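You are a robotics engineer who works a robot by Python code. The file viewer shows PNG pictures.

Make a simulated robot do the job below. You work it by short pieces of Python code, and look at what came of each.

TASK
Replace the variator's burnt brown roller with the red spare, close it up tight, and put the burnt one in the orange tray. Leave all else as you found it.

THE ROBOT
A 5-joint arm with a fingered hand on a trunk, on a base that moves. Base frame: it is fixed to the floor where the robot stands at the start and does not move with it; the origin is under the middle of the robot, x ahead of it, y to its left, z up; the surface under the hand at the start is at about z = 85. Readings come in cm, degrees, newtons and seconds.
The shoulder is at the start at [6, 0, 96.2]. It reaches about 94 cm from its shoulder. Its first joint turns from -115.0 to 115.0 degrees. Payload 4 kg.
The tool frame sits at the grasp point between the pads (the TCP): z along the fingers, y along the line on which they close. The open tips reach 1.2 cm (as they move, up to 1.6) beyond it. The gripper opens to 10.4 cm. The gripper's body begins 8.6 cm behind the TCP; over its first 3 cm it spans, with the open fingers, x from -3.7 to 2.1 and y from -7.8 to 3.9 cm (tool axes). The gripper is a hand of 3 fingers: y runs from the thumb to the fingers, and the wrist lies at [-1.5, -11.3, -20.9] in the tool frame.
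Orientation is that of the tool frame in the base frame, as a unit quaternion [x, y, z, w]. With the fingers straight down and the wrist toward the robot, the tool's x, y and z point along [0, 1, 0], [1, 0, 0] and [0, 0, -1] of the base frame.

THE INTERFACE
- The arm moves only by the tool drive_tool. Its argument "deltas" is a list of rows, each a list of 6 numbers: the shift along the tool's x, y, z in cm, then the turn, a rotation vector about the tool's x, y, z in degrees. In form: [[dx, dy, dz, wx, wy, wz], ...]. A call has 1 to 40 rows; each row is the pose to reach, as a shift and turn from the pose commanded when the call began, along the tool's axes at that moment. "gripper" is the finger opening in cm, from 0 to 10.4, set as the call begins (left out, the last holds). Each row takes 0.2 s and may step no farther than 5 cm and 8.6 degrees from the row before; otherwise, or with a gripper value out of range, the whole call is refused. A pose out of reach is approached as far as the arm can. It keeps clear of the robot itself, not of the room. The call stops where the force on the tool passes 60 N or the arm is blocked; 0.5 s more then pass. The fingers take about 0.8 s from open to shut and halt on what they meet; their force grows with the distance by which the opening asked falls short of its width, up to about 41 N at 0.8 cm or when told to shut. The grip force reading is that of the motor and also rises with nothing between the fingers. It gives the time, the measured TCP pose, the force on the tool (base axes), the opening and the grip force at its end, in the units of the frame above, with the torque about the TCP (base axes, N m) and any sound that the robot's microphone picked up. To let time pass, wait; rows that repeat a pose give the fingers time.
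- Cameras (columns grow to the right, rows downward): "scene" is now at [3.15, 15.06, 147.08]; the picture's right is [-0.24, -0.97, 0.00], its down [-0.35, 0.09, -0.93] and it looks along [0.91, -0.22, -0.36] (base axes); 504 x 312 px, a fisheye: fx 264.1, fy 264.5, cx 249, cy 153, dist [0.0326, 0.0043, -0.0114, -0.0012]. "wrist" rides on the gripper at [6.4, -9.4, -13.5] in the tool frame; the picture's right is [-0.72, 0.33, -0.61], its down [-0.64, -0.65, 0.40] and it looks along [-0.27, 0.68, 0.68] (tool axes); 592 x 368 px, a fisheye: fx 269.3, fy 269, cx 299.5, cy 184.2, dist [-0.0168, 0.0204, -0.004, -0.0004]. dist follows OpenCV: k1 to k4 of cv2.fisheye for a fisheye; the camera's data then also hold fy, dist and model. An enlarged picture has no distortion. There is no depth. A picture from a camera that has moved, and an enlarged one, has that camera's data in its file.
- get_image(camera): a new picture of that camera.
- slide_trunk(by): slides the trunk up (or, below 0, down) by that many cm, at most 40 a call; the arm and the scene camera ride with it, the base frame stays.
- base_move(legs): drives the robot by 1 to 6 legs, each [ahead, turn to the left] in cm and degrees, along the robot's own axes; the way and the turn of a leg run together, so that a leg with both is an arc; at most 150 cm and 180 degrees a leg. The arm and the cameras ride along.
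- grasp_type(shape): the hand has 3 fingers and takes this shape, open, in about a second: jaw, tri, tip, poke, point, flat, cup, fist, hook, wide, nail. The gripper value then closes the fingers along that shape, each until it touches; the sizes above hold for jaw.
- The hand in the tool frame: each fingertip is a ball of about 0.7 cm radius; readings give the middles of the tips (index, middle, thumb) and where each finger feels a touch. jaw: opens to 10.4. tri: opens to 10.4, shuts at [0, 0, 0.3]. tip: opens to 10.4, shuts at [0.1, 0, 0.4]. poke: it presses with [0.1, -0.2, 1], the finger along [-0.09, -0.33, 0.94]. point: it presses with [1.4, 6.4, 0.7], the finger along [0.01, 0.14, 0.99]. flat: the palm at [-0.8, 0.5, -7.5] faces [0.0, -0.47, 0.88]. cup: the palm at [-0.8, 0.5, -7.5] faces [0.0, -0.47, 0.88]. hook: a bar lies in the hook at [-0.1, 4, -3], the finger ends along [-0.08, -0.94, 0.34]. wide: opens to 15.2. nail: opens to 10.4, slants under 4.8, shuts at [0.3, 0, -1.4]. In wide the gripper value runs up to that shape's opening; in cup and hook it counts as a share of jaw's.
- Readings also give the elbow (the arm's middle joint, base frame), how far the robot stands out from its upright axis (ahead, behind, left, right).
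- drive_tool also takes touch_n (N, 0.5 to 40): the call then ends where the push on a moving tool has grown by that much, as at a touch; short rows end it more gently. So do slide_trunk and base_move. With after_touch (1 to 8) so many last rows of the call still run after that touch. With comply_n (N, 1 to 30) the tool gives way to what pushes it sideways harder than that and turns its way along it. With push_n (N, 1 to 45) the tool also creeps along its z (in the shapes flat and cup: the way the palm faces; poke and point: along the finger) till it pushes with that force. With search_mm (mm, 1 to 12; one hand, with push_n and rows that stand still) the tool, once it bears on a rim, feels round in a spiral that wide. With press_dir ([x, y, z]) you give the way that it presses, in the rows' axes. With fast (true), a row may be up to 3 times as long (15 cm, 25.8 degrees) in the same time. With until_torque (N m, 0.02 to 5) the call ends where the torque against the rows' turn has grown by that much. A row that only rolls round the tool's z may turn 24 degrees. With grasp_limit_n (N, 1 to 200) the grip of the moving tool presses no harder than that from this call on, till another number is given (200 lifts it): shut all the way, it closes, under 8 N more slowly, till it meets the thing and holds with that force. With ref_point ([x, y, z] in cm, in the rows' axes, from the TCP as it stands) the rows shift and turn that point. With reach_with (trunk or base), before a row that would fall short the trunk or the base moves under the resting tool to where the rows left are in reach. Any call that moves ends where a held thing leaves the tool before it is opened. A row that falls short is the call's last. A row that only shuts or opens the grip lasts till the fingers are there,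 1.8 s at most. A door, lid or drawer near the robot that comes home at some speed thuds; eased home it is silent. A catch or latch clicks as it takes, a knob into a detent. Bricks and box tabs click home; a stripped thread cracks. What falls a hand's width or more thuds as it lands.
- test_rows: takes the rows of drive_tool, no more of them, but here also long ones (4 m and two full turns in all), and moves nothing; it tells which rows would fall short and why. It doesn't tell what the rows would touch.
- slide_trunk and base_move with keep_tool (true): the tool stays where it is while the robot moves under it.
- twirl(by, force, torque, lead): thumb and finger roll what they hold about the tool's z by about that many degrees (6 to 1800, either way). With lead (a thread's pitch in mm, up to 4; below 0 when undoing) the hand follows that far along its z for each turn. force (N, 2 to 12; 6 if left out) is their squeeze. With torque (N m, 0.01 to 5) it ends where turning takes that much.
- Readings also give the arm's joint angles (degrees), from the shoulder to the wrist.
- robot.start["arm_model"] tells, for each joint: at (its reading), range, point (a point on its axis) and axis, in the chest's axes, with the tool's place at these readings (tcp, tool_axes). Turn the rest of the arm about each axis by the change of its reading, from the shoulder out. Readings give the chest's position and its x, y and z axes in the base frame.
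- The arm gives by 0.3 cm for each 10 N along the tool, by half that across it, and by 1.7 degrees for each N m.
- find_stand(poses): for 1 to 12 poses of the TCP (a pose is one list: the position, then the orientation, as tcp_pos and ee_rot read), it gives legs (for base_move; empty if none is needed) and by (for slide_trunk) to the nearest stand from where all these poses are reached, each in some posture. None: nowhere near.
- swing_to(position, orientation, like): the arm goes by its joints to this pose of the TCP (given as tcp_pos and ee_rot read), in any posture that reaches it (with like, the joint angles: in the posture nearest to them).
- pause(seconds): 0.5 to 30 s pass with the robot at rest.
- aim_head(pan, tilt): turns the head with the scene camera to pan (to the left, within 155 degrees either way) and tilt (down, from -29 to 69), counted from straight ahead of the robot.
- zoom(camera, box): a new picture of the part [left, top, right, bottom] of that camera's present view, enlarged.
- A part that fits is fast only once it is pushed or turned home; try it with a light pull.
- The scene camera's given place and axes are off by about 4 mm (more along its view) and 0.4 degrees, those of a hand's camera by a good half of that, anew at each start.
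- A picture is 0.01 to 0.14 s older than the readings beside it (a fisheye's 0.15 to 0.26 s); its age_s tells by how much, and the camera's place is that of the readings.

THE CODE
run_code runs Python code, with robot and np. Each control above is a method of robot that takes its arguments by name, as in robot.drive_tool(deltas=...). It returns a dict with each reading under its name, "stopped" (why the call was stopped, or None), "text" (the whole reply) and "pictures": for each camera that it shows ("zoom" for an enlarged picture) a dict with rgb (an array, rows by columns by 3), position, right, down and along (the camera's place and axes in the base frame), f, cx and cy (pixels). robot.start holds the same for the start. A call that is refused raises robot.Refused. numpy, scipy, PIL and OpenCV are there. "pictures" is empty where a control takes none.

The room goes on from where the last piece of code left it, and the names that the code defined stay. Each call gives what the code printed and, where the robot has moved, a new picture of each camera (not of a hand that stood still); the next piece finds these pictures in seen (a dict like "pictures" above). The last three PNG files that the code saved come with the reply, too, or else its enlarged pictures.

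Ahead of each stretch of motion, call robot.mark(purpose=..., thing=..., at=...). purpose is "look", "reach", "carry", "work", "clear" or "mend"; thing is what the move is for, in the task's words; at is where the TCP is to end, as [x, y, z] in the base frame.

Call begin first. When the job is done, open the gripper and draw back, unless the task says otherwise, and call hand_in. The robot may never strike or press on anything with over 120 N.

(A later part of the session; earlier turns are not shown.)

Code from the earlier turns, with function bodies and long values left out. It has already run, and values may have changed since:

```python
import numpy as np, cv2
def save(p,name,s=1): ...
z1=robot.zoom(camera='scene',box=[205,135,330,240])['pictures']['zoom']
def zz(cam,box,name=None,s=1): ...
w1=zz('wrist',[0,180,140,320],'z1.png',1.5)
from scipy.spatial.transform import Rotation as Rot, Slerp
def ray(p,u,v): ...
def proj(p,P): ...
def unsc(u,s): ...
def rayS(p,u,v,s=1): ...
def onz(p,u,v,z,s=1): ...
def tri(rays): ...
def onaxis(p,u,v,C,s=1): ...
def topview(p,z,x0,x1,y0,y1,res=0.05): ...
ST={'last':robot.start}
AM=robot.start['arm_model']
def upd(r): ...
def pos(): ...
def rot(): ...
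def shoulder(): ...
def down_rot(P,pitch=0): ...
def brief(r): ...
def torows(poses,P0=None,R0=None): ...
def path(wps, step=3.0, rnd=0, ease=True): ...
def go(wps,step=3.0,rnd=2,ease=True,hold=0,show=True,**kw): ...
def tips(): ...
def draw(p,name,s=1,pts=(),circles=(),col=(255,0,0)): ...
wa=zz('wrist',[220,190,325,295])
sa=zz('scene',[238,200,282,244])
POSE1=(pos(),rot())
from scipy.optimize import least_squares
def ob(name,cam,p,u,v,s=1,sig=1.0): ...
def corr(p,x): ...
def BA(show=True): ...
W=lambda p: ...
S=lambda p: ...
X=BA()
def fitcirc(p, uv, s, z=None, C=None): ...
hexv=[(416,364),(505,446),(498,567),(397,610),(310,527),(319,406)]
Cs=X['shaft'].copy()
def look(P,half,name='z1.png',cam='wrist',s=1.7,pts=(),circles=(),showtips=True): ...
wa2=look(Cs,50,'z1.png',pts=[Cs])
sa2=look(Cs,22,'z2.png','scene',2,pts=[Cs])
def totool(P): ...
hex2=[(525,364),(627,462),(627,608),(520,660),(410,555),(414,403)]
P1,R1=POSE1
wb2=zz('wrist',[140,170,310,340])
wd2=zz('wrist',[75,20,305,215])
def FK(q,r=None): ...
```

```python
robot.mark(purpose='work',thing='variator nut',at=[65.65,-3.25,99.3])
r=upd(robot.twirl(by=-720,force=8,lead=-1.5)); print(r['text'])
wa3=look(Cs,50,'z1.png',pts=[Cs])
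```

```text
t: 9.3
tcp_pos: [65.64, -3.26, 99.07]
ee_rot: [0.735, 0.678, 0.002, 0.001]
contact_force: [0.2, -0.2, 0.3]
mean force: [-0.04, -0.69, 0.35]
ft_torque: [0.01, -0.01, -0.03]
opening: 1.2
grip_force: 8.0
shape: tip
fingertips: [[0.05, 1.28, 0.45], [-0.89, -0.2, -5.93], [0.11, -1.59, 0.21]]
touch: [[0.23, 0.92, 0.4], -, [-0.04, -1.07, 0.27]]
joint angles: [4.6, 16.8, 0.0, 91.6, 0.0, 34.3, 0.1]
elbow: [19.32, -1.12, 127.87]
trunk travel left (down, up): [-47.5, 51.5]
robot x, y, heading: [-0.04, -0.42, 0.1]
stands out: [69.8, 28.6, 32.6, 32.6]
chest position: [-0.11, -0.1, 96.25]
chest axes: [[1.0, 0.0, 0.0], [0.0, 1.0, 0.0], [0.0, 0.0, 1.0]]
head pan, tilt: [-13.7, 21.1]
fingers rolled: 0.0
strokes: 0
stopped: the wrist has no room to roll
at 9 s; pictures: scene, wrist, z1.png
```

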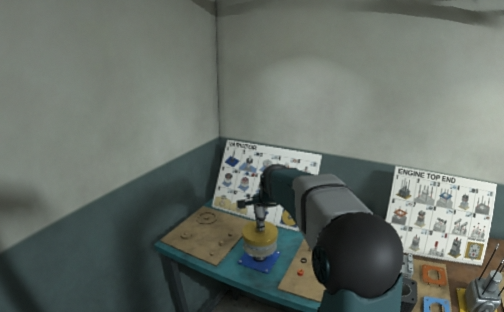

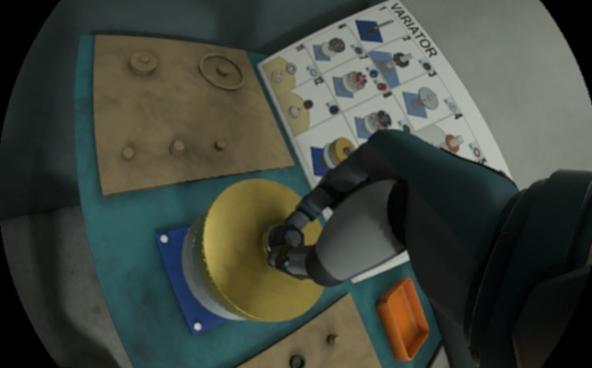

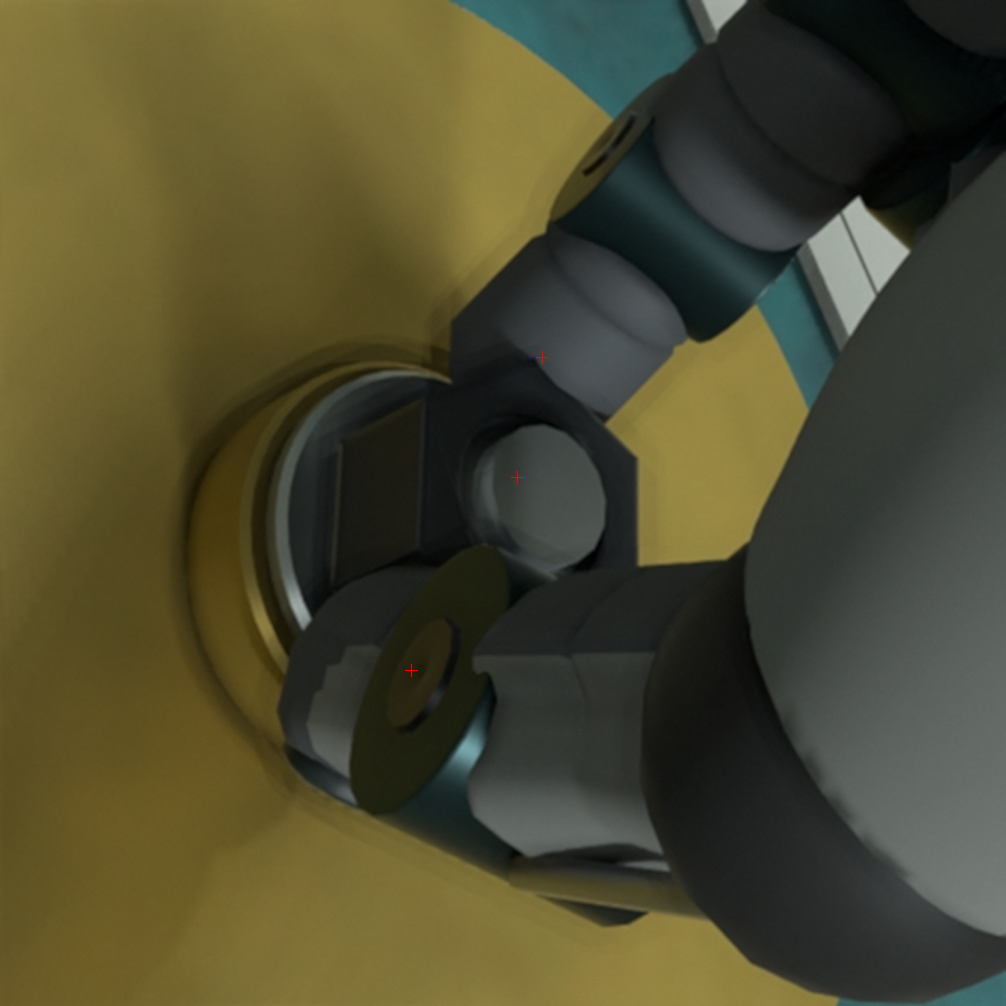

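```python
from scipy.optimize import brentq
TA=np.array(AM['tool_axes'])
WR=TA@(np.array(AM['point'][5])-np.array(AM['tcp'])); AX=TA@np.array(AM['axis'][6]); print(WR,AX)
def planeerr(P,R):
    w=P+R.apply(WR)-shoulder(); a=R.apply(AX)
    return (w[0]*a[1]-w[1]*a[0])/np.linalg.norm(w[:2])
def pinch_pose(Gw,yaw,G=(0,0,0.35),tau=0,rng=(-85,85)):
    a=np.radians(yaw)
    R0=Rot.from_matrix(np.array([[-np.sin(a),np.cos(a),0],[np.cos(a),np.sin(a),0],[0,0,-1]]).T)*Rot.from_euler('x',tau,degrees=True)
    def mk(s):
        R=R0*Rot.from_euler('y',s,degrees=True); return np.asarray(Gw)-R.apply(G),R
    s=brentq(lambda s:planeerr(*mk(s)),*rng)
    return (*mk(s),s)
def yaw_now():
    y=rot().apply([0,1,0]); return np.degrees(np.arctan2(y[1],y[0]))
G=np.array([0.08,-0.1,0.35]); Gw=pos()+rot().apply(G); print(Gw,yaw_now())
for yw in (-50,-40,-30,-20,-4.6,10,20,30,40):
    P,R,s=pinch_pose(Gw,yw,G); print(yw,round(s,1),P,P+R.apply(WR),P+R.apply([6.4,-9.4,-13.5]))
ps=[pinch_pose(Gw,yw,G)[:2] for yw in (5,15,25,35,20,0,-20,-35,-45)]
print(robot.test_rows(deltas=torows(ps))['text'])
```

```text
[ -1.52 -11.35 -20.92] [-0.   0.6  0.8]
[65.55 -3.17 98.72] -4.620274248731337
-50 44.9 [65.38 -3.44 98.91] [ 45.95  -4.93 112.66] [ 55.51   0.55 112.99]
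-40 29.8 [65.47 -3.42 98.98] [ 49.25  -5.1  116.38] [ 57.52   1.73 113.88]
-30 19.5 [65.54 -3.39 99.02] [ 51.51  -5.   118.24] [ 58.16   2.64 113.88]
-20 11.2 [65.59 -3.34 99.05] [ 53.03  -4.68 119.27] [ 58.01   3.31 113.53]
-4.6 0.1 [65.64 -3.26 99.07] [ 54.21  -3.89 119.98] [ 56.78   3.85 112.58]
10 -10.3 [65.65 -3.17 99.08] [ 54.08  -2.93 119.93] [ 54.88   3.78 111.22]
20 -18.2 [65.63 -3.11 99.08] [ 53.22  -2.2  119.42] [ 53.27   3.36 109.9 ]
30 -27.7 [65.59 -3.04 99.07] [ 51.57  -1.45 118.29] [ 51.48   2.6  108.04]
40 -40.6 [65.52 -2.98 99.04] [ 48.81  -0.72 115.9 ] [ 49.54   1.43 105.12]
every row is in reach
fingertips at the last pose, as now bent (base frame): [[66.5, -4.1, 98.6], [62.3, -6.3, 103.1], [64.4, -2.1, 98.7]]
at 9 s; pictures: scene, wrist
```

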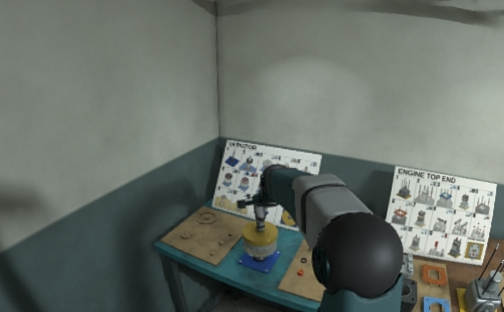

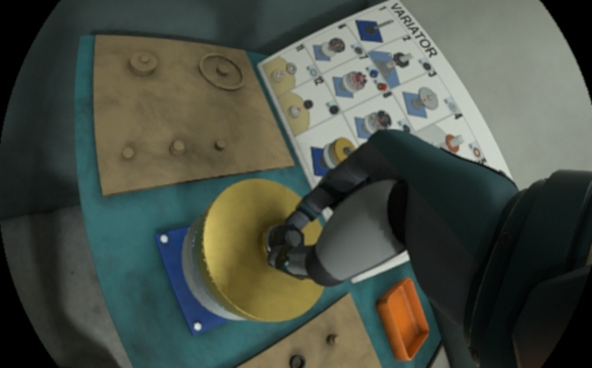

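```python
def rep(r,keys=('stopped','tcp_pos','contact_force','mean force','ft_torque','opening','grip_force','fingertips','touch')):
    print('t',r['t'],'yaw %.1f'%yaw_now(),{k:r.get(k) for k in keys if r.get(k) is not None},[l for l in r['text'].split('\n') if 'sound' in l or 'heard' in l or 'short' in l])
def stay(n=1,**kw):
    r=upd(robot.drive_tool(deltas=[[0]*6]*n,**kw)); rep(r); return r
r=stay(2,gripper=0,grasp_limit_n=25)
ps=[pinch_pose(Gw,yw,G)[:2] for yw in (-2,1,4,7,10)]
r=upd(robot.drive_tool(deltas=torows(ps),until_torque=0.8)); rep(r)
print(r['text'])
wa4=look(Cs,50,'z1.png',pts=[Cs])
```

```text
t 10.1 yaw -4.6 {'tcp_pos': [65.62, -3.25, 99.04], 'contact_force': [-1.9, 0.0, 1.0], 'mean force': [-0.44, -0.04, 0.03], 'ft_torque': [-0.01, -0.02, -0.04], 'opening': 1.17, 'grip_force': 24.7, 'fingertips': [[0.05, 1.28, 0.45], [-0.82, -0.23, -5.73], [0.08, -1.47, 0.3]], 'touch': [[0.09, 0.81, 0.37], None, [0.01, -1.02, 0.34]]} []
t 11.5 yaw 9.9 {'tcp_pos': [65.63, -3.34, 99.04], 'contact_force': [-0.5, -1.4, 0.6], 'ft_torque': [0.07, 0.02, -0.15], 'opening': 1.17, 'grip_force': 25.2, 'fingertips': [[-0.04, 1.33, 0.37], [-0.84, -0.19, -5.94], [0.52, -1.45, 0.32]], 'touch': [[0.24, 0.98, 0.33], None, [0.25, -1.01, 0.26]]} []
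t: 11.5
tcp_pos: [65.63, -3.34, 99.04]
ee_rot: [0.641, 0.762, -0.059, 0.069]
contact_force: [-0.5, -1.4, 0.6]
ft_torque: [0.07, 0.02, -0.15]
opening: 1.17
grip_force: 25.2
shape: tip
fingertips: [[-0.04, 1.33, 0.37], [-0.84, -0.19, -5.94], [0.52, -1.45, 0.32]]
touch: [[0.24, 0.98, 0.33], -, [0.25, -1.01, 0.26]]
joint angles: [3.6, 16.7, 0.0, 91.9, 0.0, 33.2, -17.1]
elbow: [19.42, -0.87, 127.75]
joints allow a turn about the tool's z of: [0.0, 0.0]
trunk travel left (down, up): [-47.5, 51.5]
robot x, y, heading: [-0.04, -0.42, 0.1]
stands out: [69.8, 28.6, 32.6, 32.6]
chest position: [-0.13, -0.1, 96.25]
chest axes: [[1.0, -0.0003, 0.0002], [0.0003, 1.0, 0.0], [-0.0002, 0.0, 1.0]]
head pan, tilt: [-13.7, 21.1]
at 12 s; pictures: scene, wrist, z1.png
```

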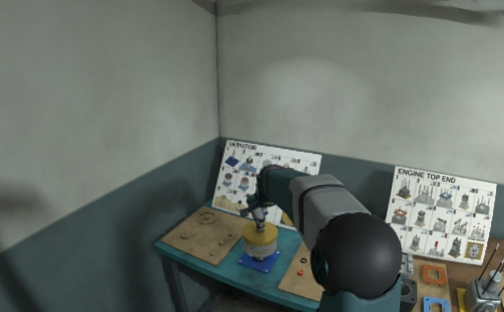

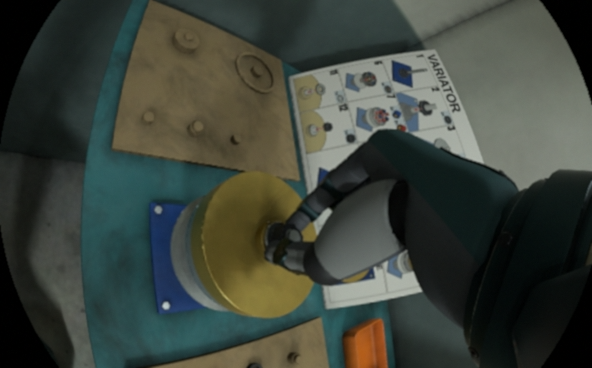

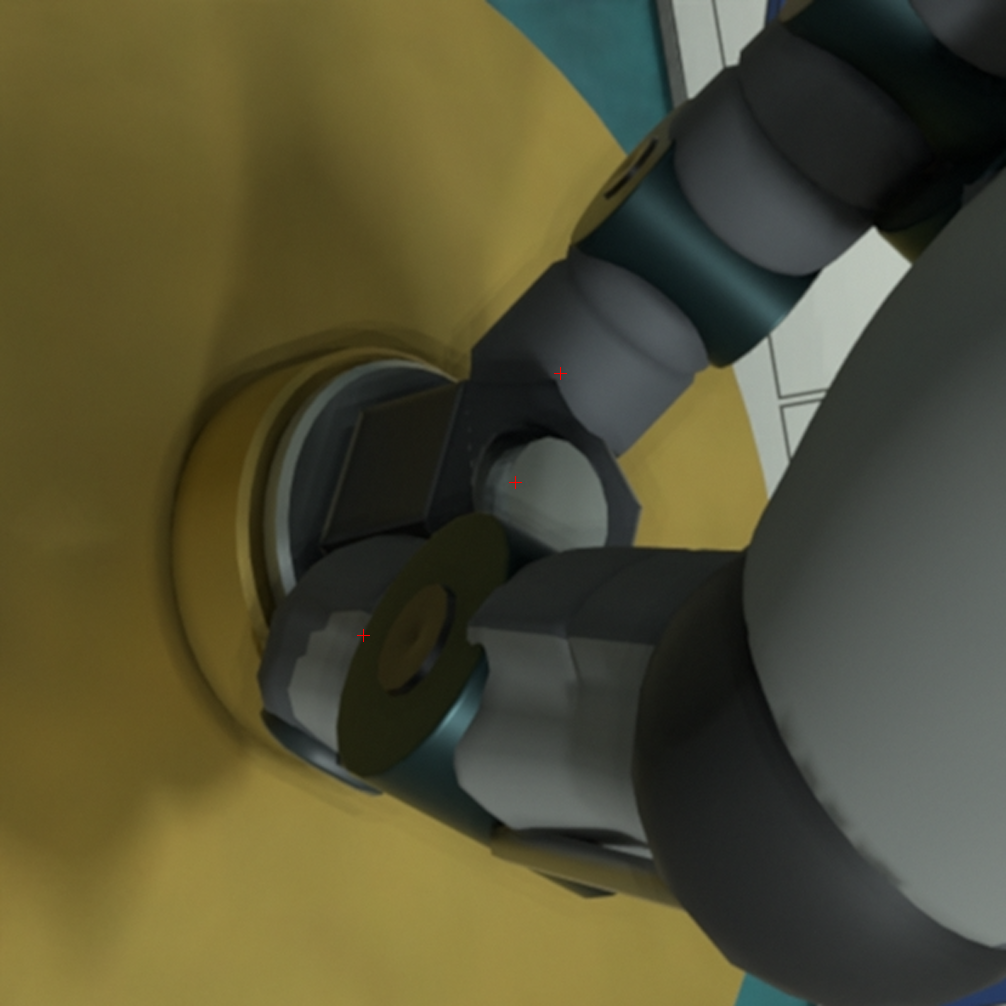

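```python
def hexfit(p,uv,ks,s=1.7,r=1.07,z0=98.92):
    # uv: top-face corners, ks: their indices counted anticlockwise from above
    def f(x):
        Q=np.array([[x[0]+r*np.cos(np.radians(x[3]+60*k)),x[1]+r*np.sin(np.radians(x[3]+60*k)),x[2]] for k in ks])
        return ((proj(p,Q)+.5)*s-.5-np.array(uv)).ravel()
    best=min((least_squares(f,[Cs[0],Cs[1],z0,a0]) for a0 in range(0,360,60)),key=lambda o:o.cost)
    return best.x,np.abs(best.fun).max().round(1)
print(hexfit(W(wa),hexv,[0,-1,-2,-3,-4,-5]),hexfit(W(wa2),hex2,[0,-1,-2,-3,-4,-5]))
print(hexfit(W(wa4),[(556,381),(640,510),(428,527),(462,381)],[0,-1,2,1]))
ps=[pinch_pose(Gw,yw,G)[:2] for yw in (13,16,19,22,22,22)]
r=upd(robot.drive_tool(deltas=torows(ps),until_torque=0.8,grasp_limit_n=35,gripper=0)); rep(r)
wa5=look(Cs,50,'z1.png',pts=[Cs])
```

```text
(array([ 65.81,  -3.34,  98.66, 379.96]), np.float64(2.9)) (array([65.49, -3.34, 99.08, 19.2 ]), np.float64(1.4))
(array([ 65.4 ,  -3.36,  99.27, 381.91]), np.float64(10.0))
t 13.1 yaw 22.1 {'tcp_pos': [65.68, -2.85, 98.89], 'contact_force': [-3.0, -2.1, 0.2], 'mean force': [-3.74, -0.74, -0.01], 'ft_torque': [0.2, -0.16, -0.05], 'opening': 0.88, 'grip_force': 35.1, 'fingertips': [[0.18, 0.78, 0.13], [-0.84, -0.19, -5.94], [-1.01, -1.57, 0.23]], 'touch': [[0.1, 0.43, 0.36], None, [-0.85, -1.34, 0.12]]} []
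at 13 s; pictures: scene, wrist, z1.png
```

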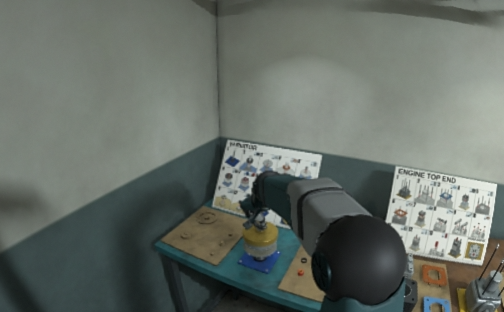

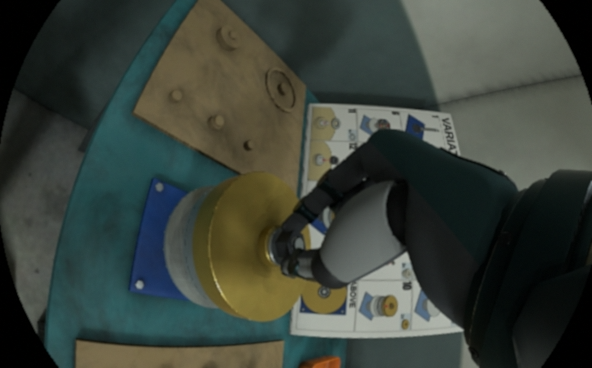

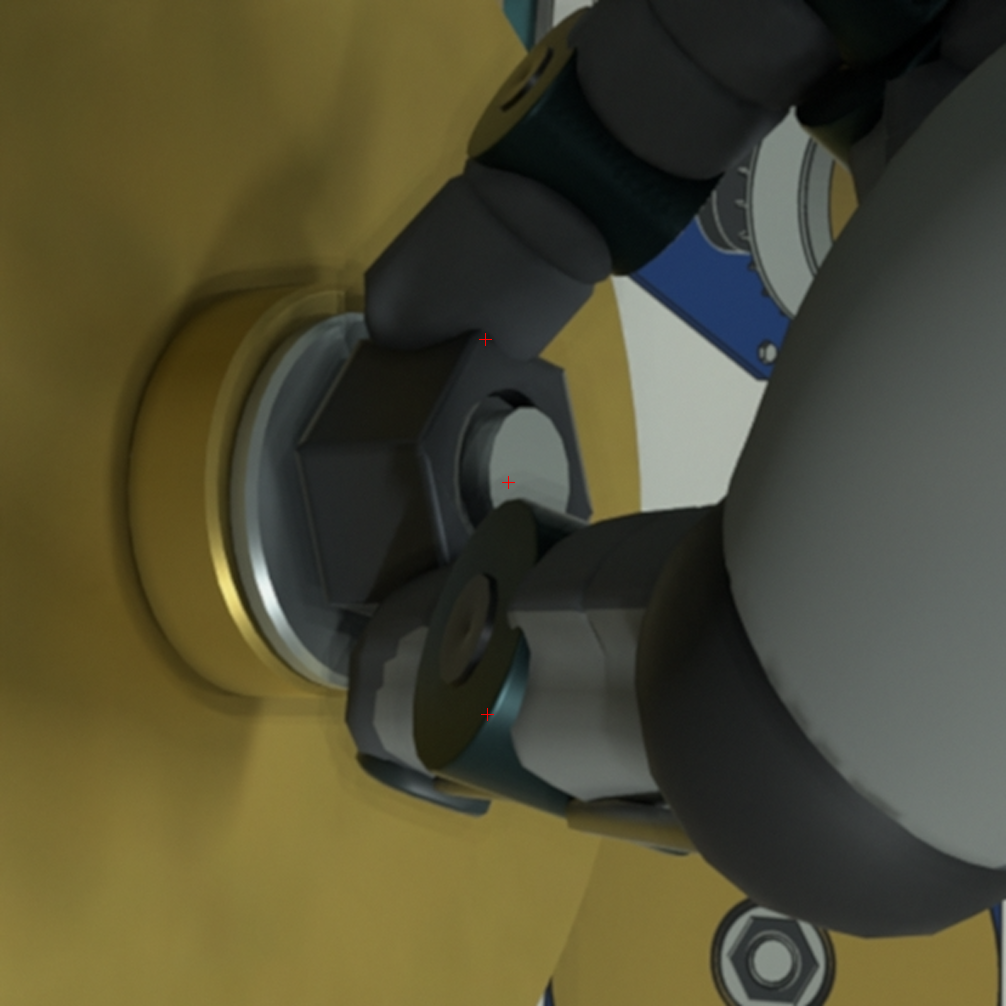

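```python
def hexfit2(p,top,bot=(),s=1.7,r=1.07,h=1.05,z0=98.92,zsig=0.15):
    # top/bot: lists of (u,v,k)
    def f(x):
        Q=[[x[0]+r*np.cos(np.radians(x[3]+60*k)),x[1]+r*np.sin(np.radians(x[3]+60*k)),x[2]] for u,v,k in top]+[[x[0]+r*np.cos(np.radians(x[3]+60*k)),x[1]+r*np.sin(np.radians(x[3]+60*k)),x[2]-h] for u,v,k in bot]
        return np.r_[((proj(p,np.array(Q))+.5)*s-.5-np.array([t[:2] for t in list(top)+list(bot)])).ravel()/3,(x[2]-z0)/zsig]
    best=min((least_squares(f,[Cs[0],Cs[1],z0,a0]) for a0 in range(0,360,60)),key=lambda o:o.cost)
    x=best.x.copy(); x[3]%=360
    return x,np.abs(best.fun).max().round(1)
print(hexfit2(W(wa5),[(420,443,0),(563,368,-2),(593,515,-3)],[(298,450,0),(329,603,1)]))
print(hexfit2(W(wa4),[(556,381,0),(640,510,-2),(428,527,2),(462,381,1)],[(362,412,1),(322,545,2)]))
print(ST['last']['text'])
```

```text
(array([ 65.6 ,  -3.17,  99.09, 136.7 ]), np.float64(1.1))
(array([66.66, -3.83, 98.2 , 40.13]), np.float64(16.4))
t: 13.1
tcp_pos: [65.68, -2.85, 98.89]
ee_rot: [0.551, 0.817, -0.093, 0.144]
contact_force: [-3.0, -2.1, 0.2]
mean force: [-3.74, -0.74, -0.01]
ft_torque: [0.2, -0.16, -0.05]
opening: 0.88
grip_force: 35.1
shape: tip
fingertips: [[0.18, 0.78, 0.13], [-0.84, -0.19, -5.94], [-1.01, -1.57, 0.23]]
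touch: [[0.1, 0.43, 0.36], -, [-0.85, -1.34, 0.12]]
joint angles: [2.1, 14.9, 0.0, 95.8, 0.0, 27.6, -30.7]
elbow: [18.17, -0.52, 127.96]
joints allow a turn about the tool's z of: [0.0, 0.0]
trunk travel left (down, up): [-47.5, 51.5]
robot x, y, heading: [-0.04, -0.42, 0.1]
stands out: [69.1, 28.6, 32.6, 32.6]
chest position: [-0.11, -0.11, 96.25]
chest axes: [[1.0, 0.0005, 0.0], [-0.0005, 1.0, 0.0002], [0.0, -0.0002, 1.0]]
head pan, tilt: [-13.7, 21.1]
at 13 s; pictures: none, as the robot has not moved
```

```python
Pp,Rp,_=pinch_pose(Gw,22,G)
CMD={'P':Pp+np.array([0.02,0.17,0.0]),'R':Rp}
def drive(poses,show=True,gain=0.35,**kw):
    r=upd(robot.drive_tool(deltas=torows(poses,CMD['P'],CMD['R']),**kw))
    P,R=poses[-1]
    if r['stopped'] or kw.get('push_n') or kw.get('comply_n'):
        CMD['P'],CMD['R']=pos(),rot()
    else:
        e=pos()-P; er=(R.inv()*rot()).as_rotvec()
        g=gain if np.linalg.norm(r['contact_force'])<3.5 else 0
        CMD['P']=P+g*e; CMD['R']=R*Rot.from_rotvec(g*er)
        if show: print('   err',e,np.degrees(er))
    if show: rep(r)
    return r
def here(n=1,**kw): return drive([(CMD['P'],CMD['R'])]*n,gain=0,**kw)
Gw=np.array([65.56,-3.2,98.68]); G=np.array([0.05,-0.1,0.35])
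def arc(y0,y1,step=5.5,dz=0,Gw_=None):
    n=max(1,int(np.ceil(abs(y1-y0)/step)))
    g=Gw if Gw_ is None else Gw_
    return [pinch_pose(g+np.array([0,0,dz*i/n]),y0+(y1-y0)*i/n,G)[:2] for i in range(1,n+1)]
r=drive([(CMD['P'],CMD['R'])]*2+arc(22,-13),gripper=2.8)
wa6=look(Cs,50,'z1.png',pts=[Cs])
```

```text
err [0.05 0.15 0.02] [ 0.02 -0.15 -0.16]
t 16.0 yaw -12.8 {'tcp_pos': [65.69, -3.16, 99.04], 'contact_force': [0.5, -0.4, 0.6], 'ft_torque': [0.0, 0.01, -0.02], 'opening': 3.15, 'grip_force': 0.0, 'fingertips': [[0.11, 2.08, 0.41], [-0.87, -0.41, -4.65], [-0.1, -2.21, 0.31]]} []
at 16 s; pictures: scene, wrist, z1.png
```

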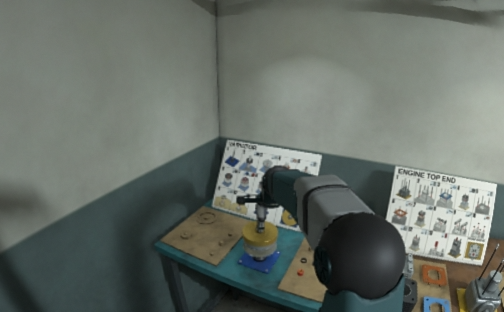

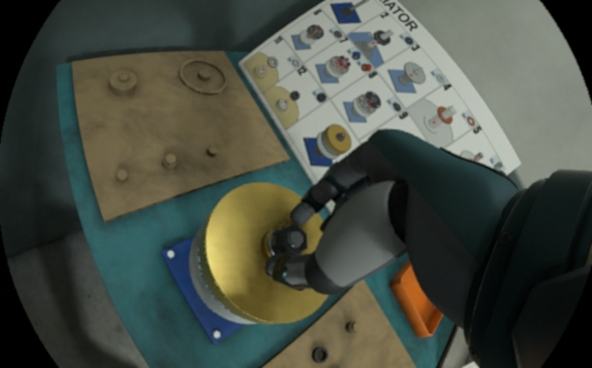

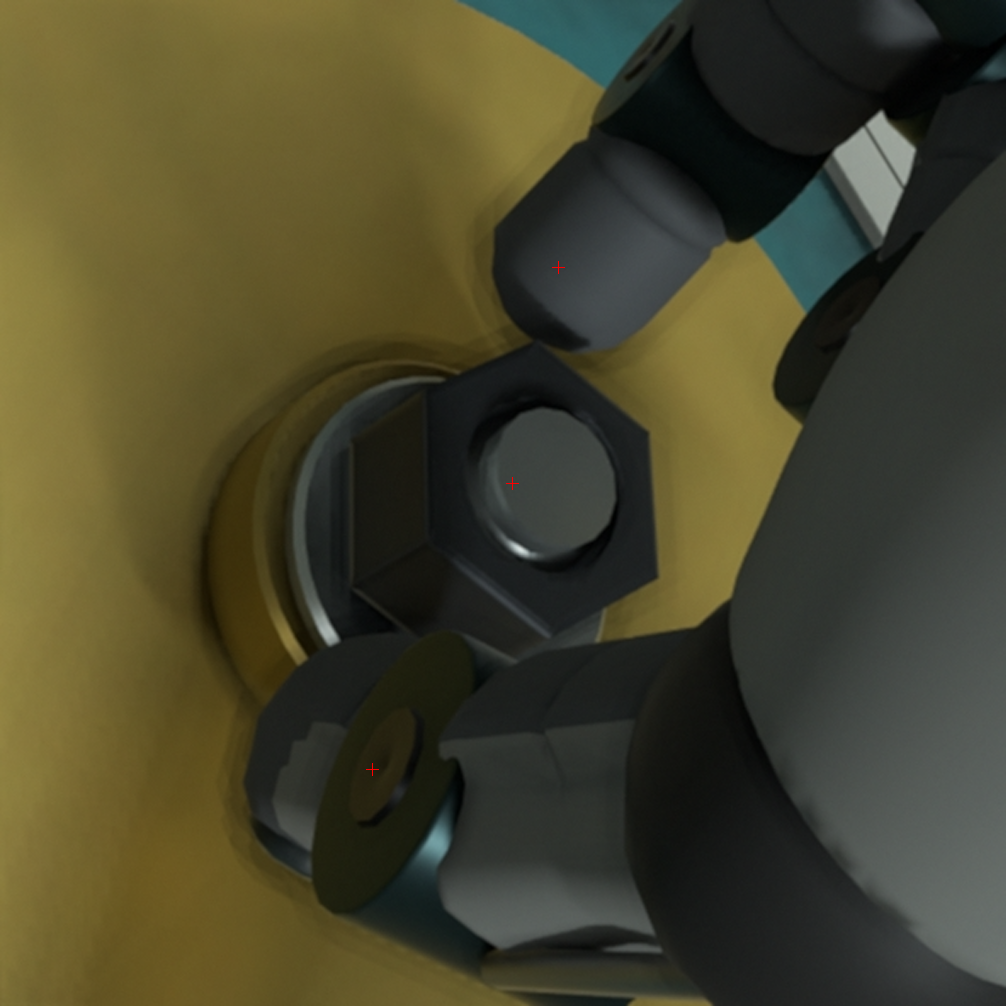

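```python
hx,e=hexfit2(W(wa6),[(535,341,0),(649,431,-1),(657,577,-2),(551,637,-3),(430,543,2),(428,387,1)],[(352,438,1),(353,588,2)]); print(hx,e,totool(hx[:3]))
hx2,e=hexfit2(W(wa2),[(u,v,-k) for k,(u,v) in enumerate(hex2)],[(330,448,1),(322,596,2)]); print(hx2,e)
print('shaft top above nut', onaxis(W(wa6),552,481,hx,1.7)-hx[:3], onaxis(W(wa2),532,503,hx2,1.7)-hx2[:3])
r=drive([(CMD['P'],CMD['R'])]+arc(-13,17,4)+arc(17,17),gripper=0,grasp_limit_n=12)
wa7=look(Cs,50,'z1.png',pts=[Cs])
```

```text
[65.68 -3.39 99.16 13.32] 1.6 [-0.21  0.04 -0.15]
[65.51 -3.35 99.05 19.37] 0.9
shaft top above nut [-0.01 -0.01  0.11] [-0.   -0.    0.12]
   err [-0.04 -0.01 -0.1 ] [ 0.06 -0.04 -0.01]
t 19.2 yaw 17.0 {'tcp_pos': [65.6, -3.14, 98.93], 'contact_force': [-2.1, 1.0, -0.9], 'ft_torque': [0.03, 0.0, -0.02], 'opening': 1.69, 'grip_force': 12.0, 'fingertips': [[0.07, 1.33, 0.29], [-0.81, -0.26, -5.93], [-0.01, -1.59, 0.32]], 'touch': [[0.05, 0.87, 0.31], None, [0.02, -1.06, 0.23]]} []
at 19 s; pictures: scene, wrist, z1.png
```

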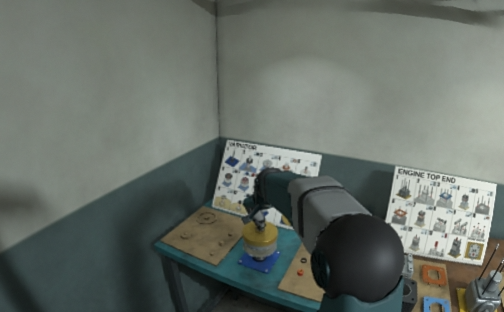

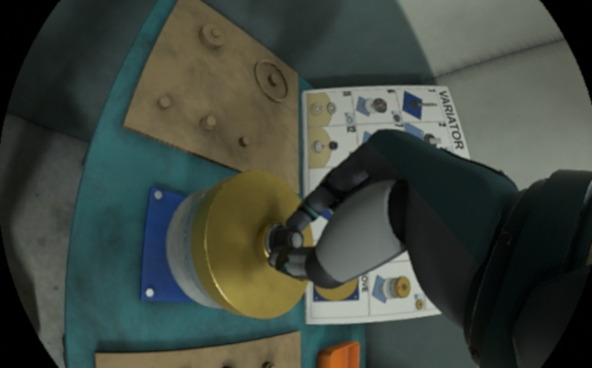

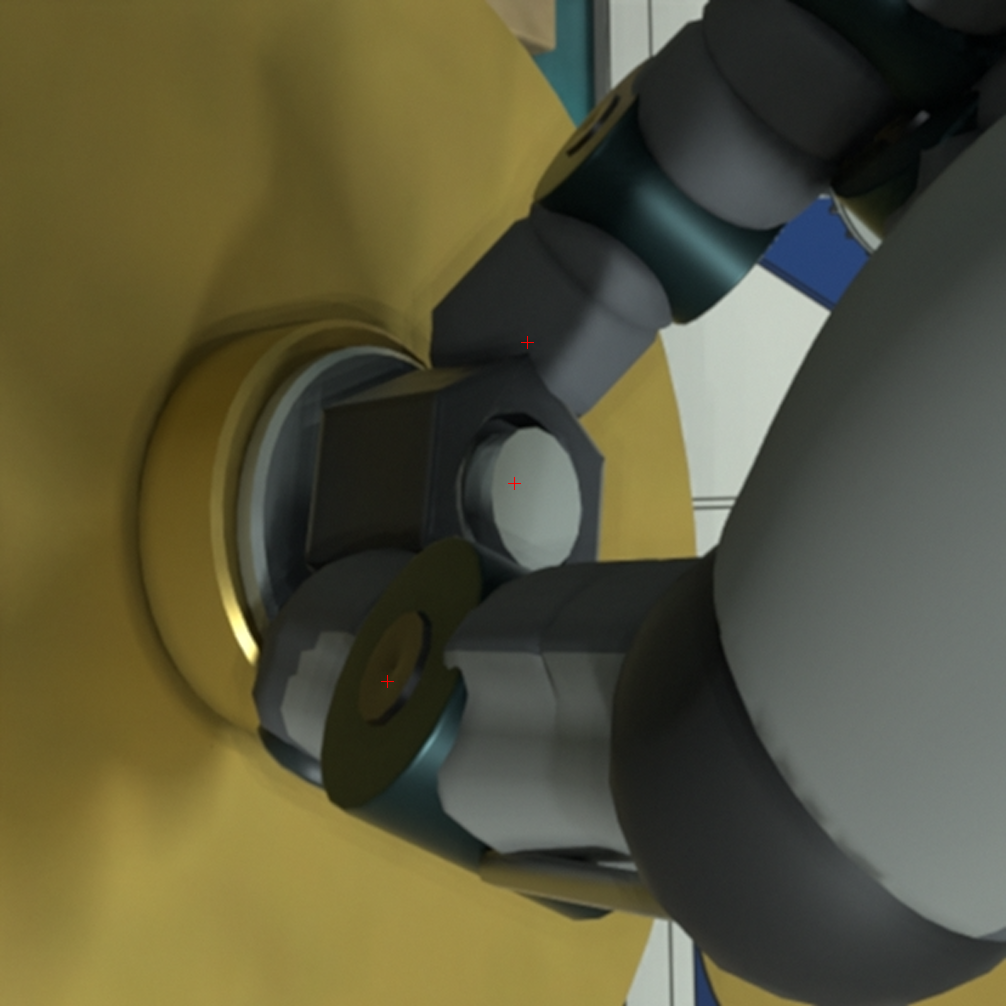

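```python
FD=np.array([-0.09,-0.33,0.94]); FD/=np.linalg.norm(FD)
def poke_pose(Bw,B):
    Ra=Rot.align_vectors([[0,0,1]],[FD])[0]
    def mk(yaw):
        a=np.radians(yaw)
        R=Rot.from_matrix(np.array([[-np.sin(a),np.cos(a),0],[np.cos(a),np.sin(a),0],[0,0,-1]]).T)*Ra
        return np.asarray(Bw)-R.apply(B),R
    d=np.asarray(Bw)-shoulder(); az=np.degrees(np.arctan2(d[1],d[0]))
    return mk(brentq(lambda y:planeerr(*mk(y)),az-40,az+40))
def fix(P,R):
    # nearest pose that the five joints reach: small turn about the best axis
    for _ in range(6):
        e=planeerr(P,R); g=np.array([(planeerr(P,Rot.from_rotvec(1e-4*np.eye(3)[k])*R)-e)/1e-4 for k in range(3)])
        R=Rot.from_rotvec(-e*g/(g@g))*R
    return P,R
def blend(A,B_,n,lift=None):
    sl=Slerp([0,1],Rot.concatenate([A[1],B_[1]])); out=[]
    for i in range(1,n+1):
        t=i/n; t=3*t*t-2*t**3 if n>2 else t
        out.append(fix(A[0]+(B_[0]-A[0])*t,sl(t)))
    return out
cur=lambda:(CMD['P'].copy(),CMD['R'])
B=np.array([0.16,0.03,0.34])
tgt=poke_pose([Gw[0]+2.0,Gw[1],102.3],B)
robot.mark(purpose='reach',thing='variator nut',at=[67.5,-3.2,98.9])
up=(CMD['P']+[0,0,1.5],CMD['R'])
ps=[cur(),cur(),up]+blend(up,tgt,7)
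print(robot.test_rows(deltas=torows(ps,CMD['P'],CMD['R']))['text'])
r=drive(ps,gripper=3.2)
r=upd(robot.grasp_type(shape='poke')); rep(r)
wa8=look(Cs+[0,0,1.5],60,'z1.png',pts=[Cs]); sa8=look(Cs+[0,0,3],25,'z2.png','scene',2,pts=[Cs])
```

```text
every row is in reach
fingertips at the last pose, as now bent (base frame): [[68.7, -3.5, 102.8], [65.0, -4.4, 108.0], [66.0, -3.2, 101.8]]
   err [ 0.19 -0.13  0.1 ] [0.03 0.08 0.21]
t 22.8 yaw -10.3 {'tcp_pos': [67.58, -3.5, 102.7], 'contact_force': [0.3, 0.5, -0.1], 'ft_torque': [0.0, -0.05, 0.02], 'opening': 3.49, 'grip_force': 0.2, 'fingertips': [[-0.05, 2.33, 0.43], [-0.94, -0.35, -4.75], [-0.01, -2.41, 0.32]]} []
t 24.4 yaw -10.3 {'tcp_pos': [67.57, -3.49, 102.7], 'contact_force': [0.6, -0.2, -0.3], 'ft_torque': [0.02, 0.01, 0.01], 'opening': 0.0, 'grip_force': 0.0, 'fingertips': [[0.11, 0.59, 0.55], [-0.94, -0.34, -4.23], [1.16, 0.17, -3.84]]} []
at 24 s; pictures: scene, wrist, z1.png, z2.png
```

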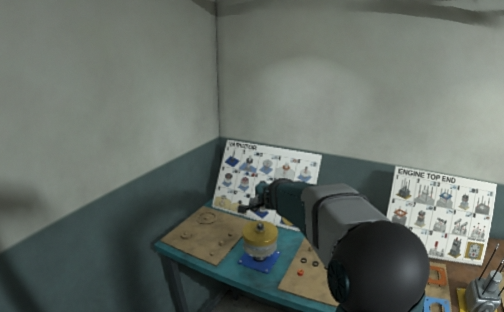

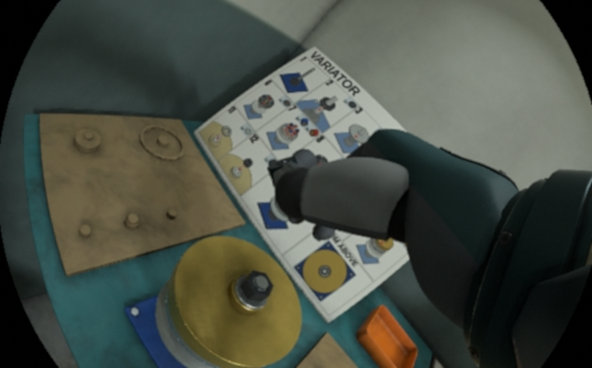

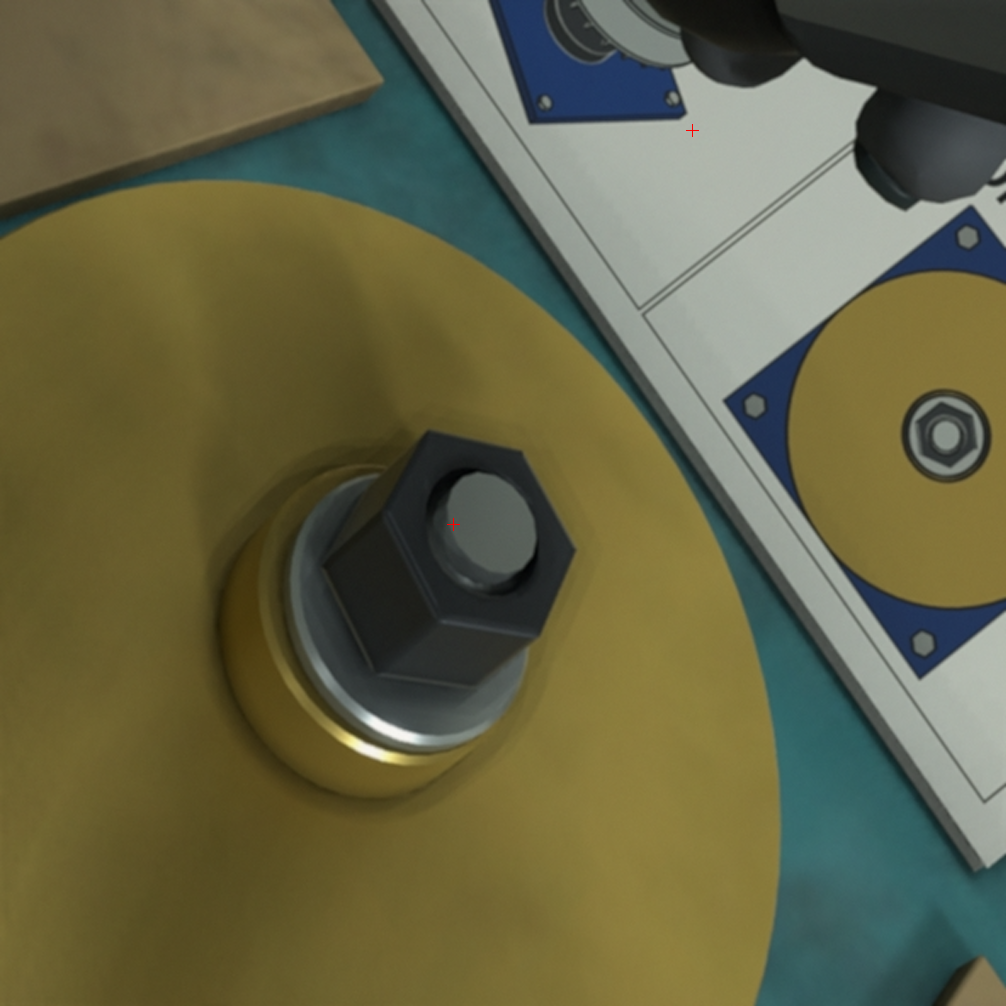

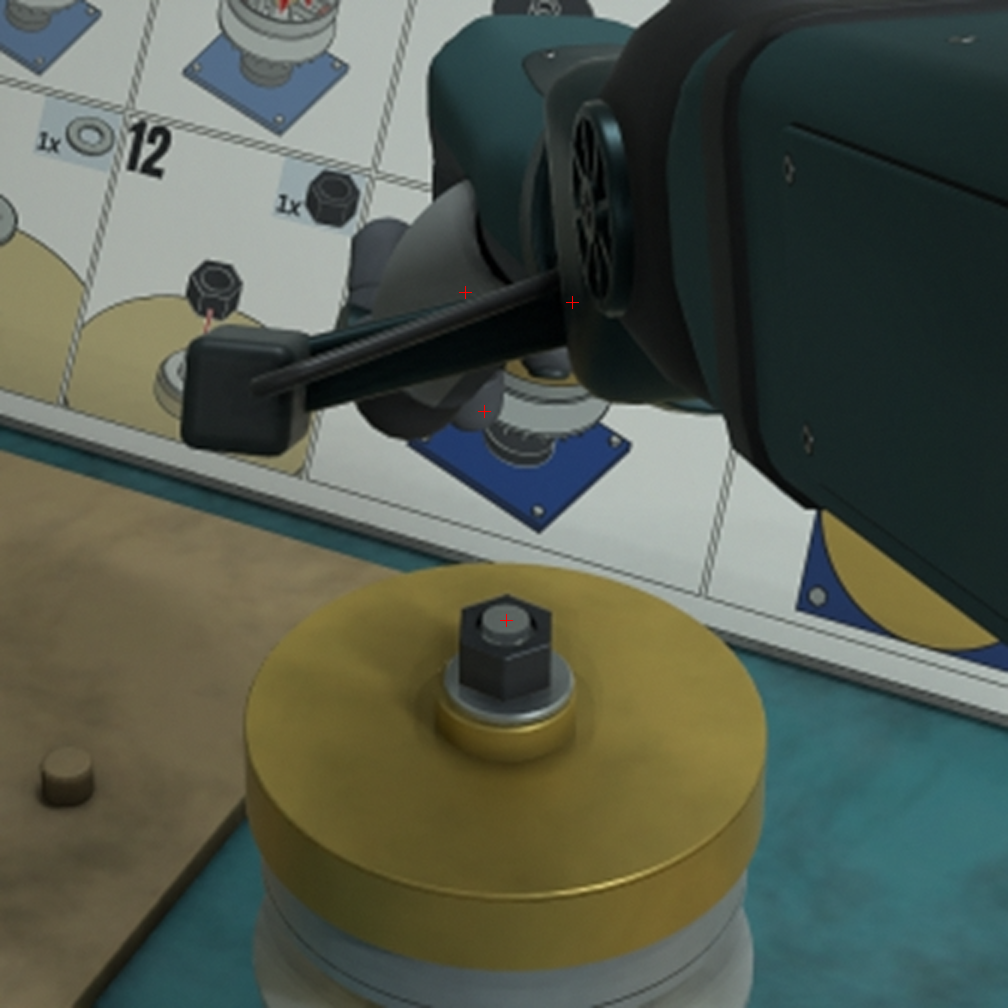

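```python
print(ST['last']['text'])
wa8=look(pos(),60,'z1.png',pts=[Cs]); sa8=look(pos(),22,'z2.png','scene',2,pts=[Cs])
print(wa8['age_s'])
```

```text
t: 24.4
tcp_pos: [67.57, -3.49, 102.7]
ee_rot: [0.751, 0.638, 0.144, 0.097]
contact_force: [0.6, -0.2, -0.3]
ft_torque: [0.02, 0.01, 0.01]
opening: 0.0
grip_force: 0.0
shape: poke
fingertips: [[0.11, 0.59, 0.55], [-0.94, -0.34, -4.23], [1.16, 0.17, -3.84]]
joint angles: [5.0, 10.2, 0.0, 103.0, 0.0, 10.3, 6.3]
elbow: [15.52, -0.86, 128.94]
trunk travel left (down, up): [-47.5, 51.5]
robot x, y, heading: [-0.04, -0.42, 0.1]
stands out: [70.9, 28.6, 32.6, 32.6]
chest position: [-0.11, -0.09, 96.25]
chest axes: [[1.0, 0.0, 0.0], [0.0, 1.0, -0.0001], [0.0, 0.0001, 1.0]]
head pan, tilt: [-13.7, 21.1]
0.233
at 24 s; pictures: z1.png, z2.png
```

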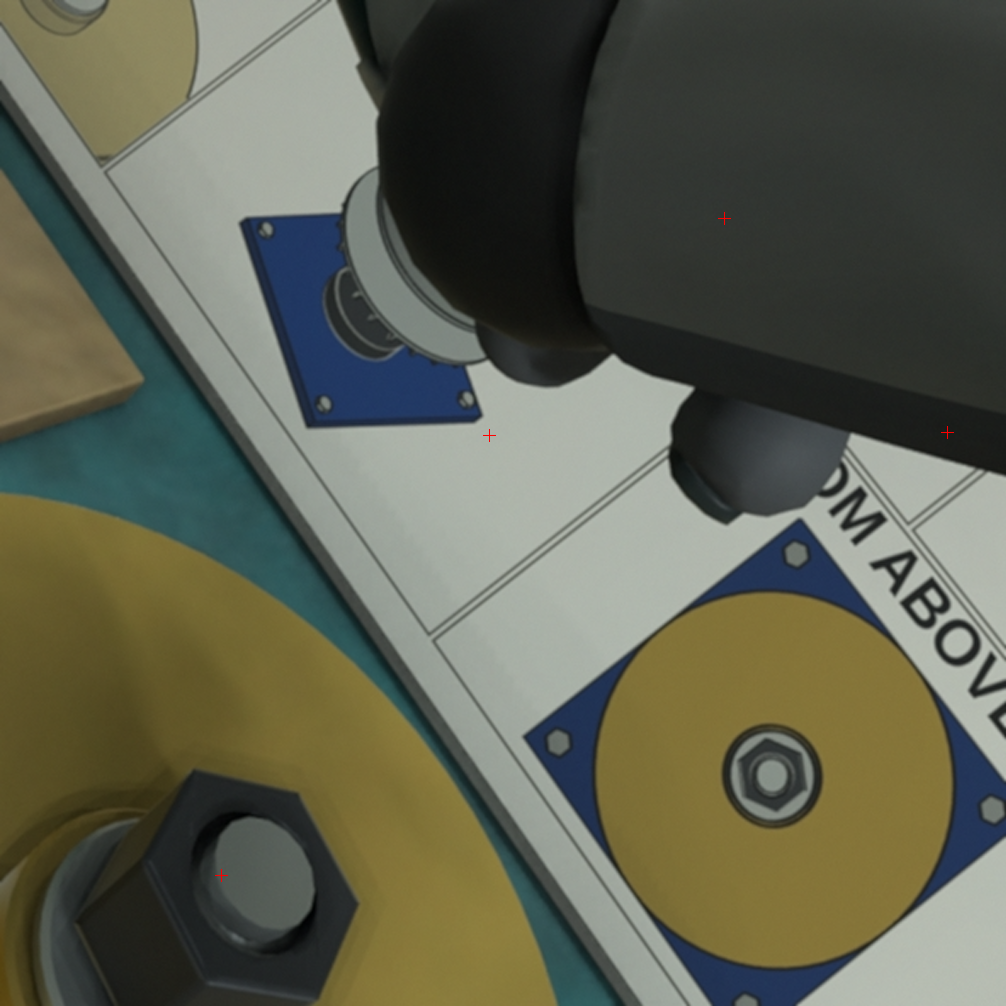

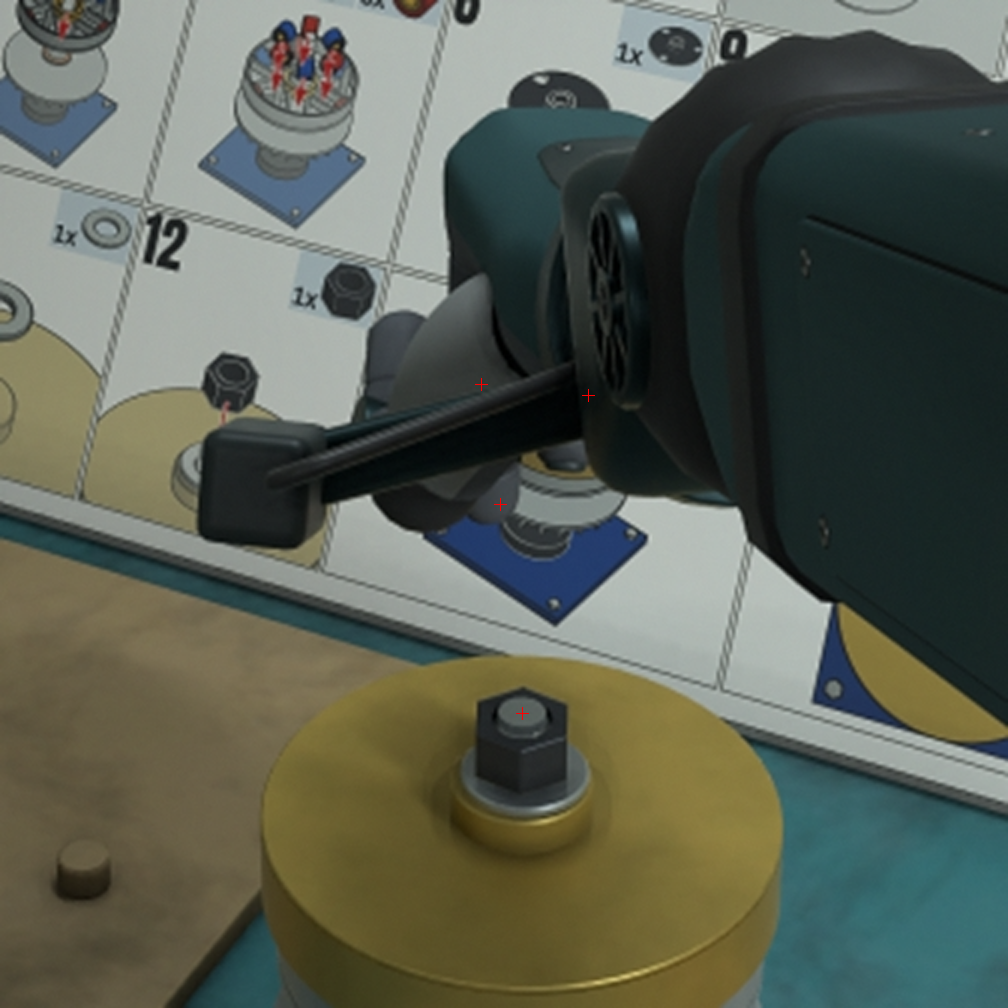

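```python
r=upd(robot.pause(seconds=0.5)); rep(r)
wa8=look(pos(),60,'z1.png',pts=[Cs])
P,e=tri([rayS(W(wa8),547,315,1.7),rayS(S(sa8),490,494,2)]); print(P,e,totool(P))
```

```text
t 24.9 yaw -10.3 {'tcp_pos': [67.57, -3.49, 102.71], 'contact_force': [-0.3, -0.1, -0.8], 'mean force': [-0.11, 0.16, -0.19], 'ft_torque': [0.0, -0.01, 0.03], 'opening': 0.0, 'grip_force': 0.0, 'fingertips': [[0.21, 0.18, 0.42], [-0.86, -0.34, -4.69], [0.66, -0.29, -4.01]]} []
[ 68.35  -3.17 103.2 ] [0.47, 0.47] [ 0.48  0.84 -0.19]
at 25 s; pictures: scene, wrist, z1.png
```

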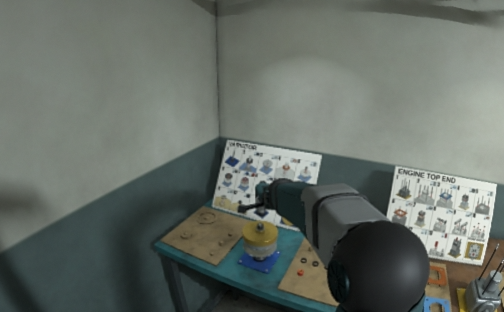

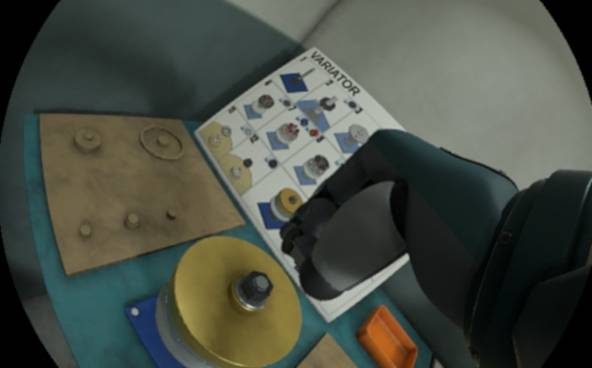

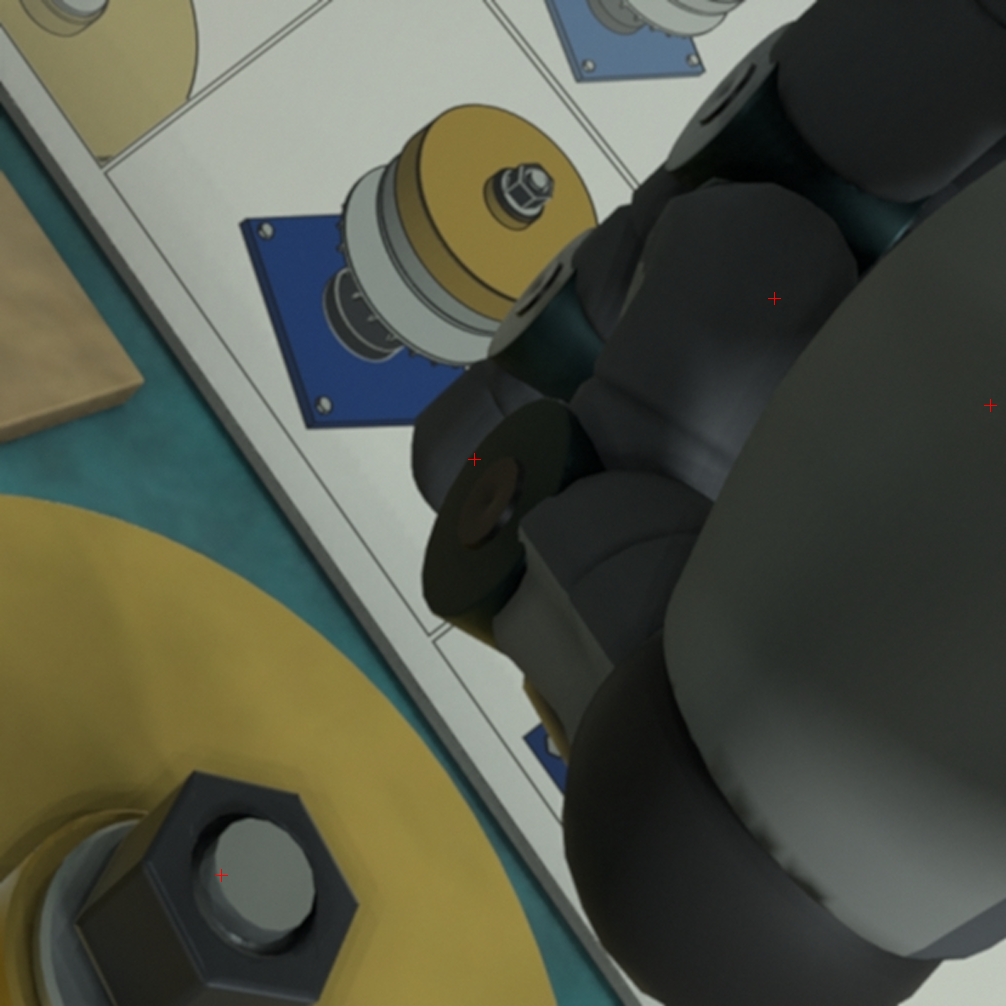

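```python
sa8=look(pos(),22,'z2.png','scene',2,pts=[Cs])
hx,e=hexfit2(W(wa8),[(196,771,0),(298,794,-1),(357,905,-2),(313,1000,-3),(205,985,2),(148,866,1)],[(78,921,1)]); print(hx,e)
o,d=rayS(W(wa8),490,502,1.7)
for t in np.arange(11,16,0.5): print(t,totool(o+t*d),(o+t*d)-tips()[0],(proj(S(sa8),o+t*d)+.5)*2)
```

```text
[65.71 -3.56 99.01 42.27] 1.2
11.0 [ 2.61 -3.9  -5.19] [-5.35  2.84  4.15] [434.28 503.22]
11.5 [ 2.43 -3.64 -4.8 ] [-5.    2.63  3.86] [440.23 504.82]
12.0 [ 2.24 -3.38 -4.42] [-4.66  2.42  3.57] [446.11 506.41]
12.5 [ 2.06 -3.12 -4.04] [-4.31  2.21  3.28] [451.91 507.97]
13.0 [ 1.87 -2.85 -3.65] [-3.96  1.99  2.98] [457.63 509.52]
13.5 [ 1.69 -2.59 -3.27] [-3.61  1.78  2.69] [463.29 511.04]
14.0 [ 1.5  -2.33 -2.89] [-3.27  1.57  2.4 ] [468.88 512.55]
14.5 [ 1.32 -2.06 -2.51] [-2.92  1.36  2.11] [474.4  514.03]
15.0 [ 1.13 -1.8  -2.12] [-2.57  1.14  1.82] [479.85 515.5 ]
15.5 [ 0.95 -1.54 -1.74] [-2.22  0.93  1.53] [485.23 516.95]
at 25 s; pictures: z2.png
```

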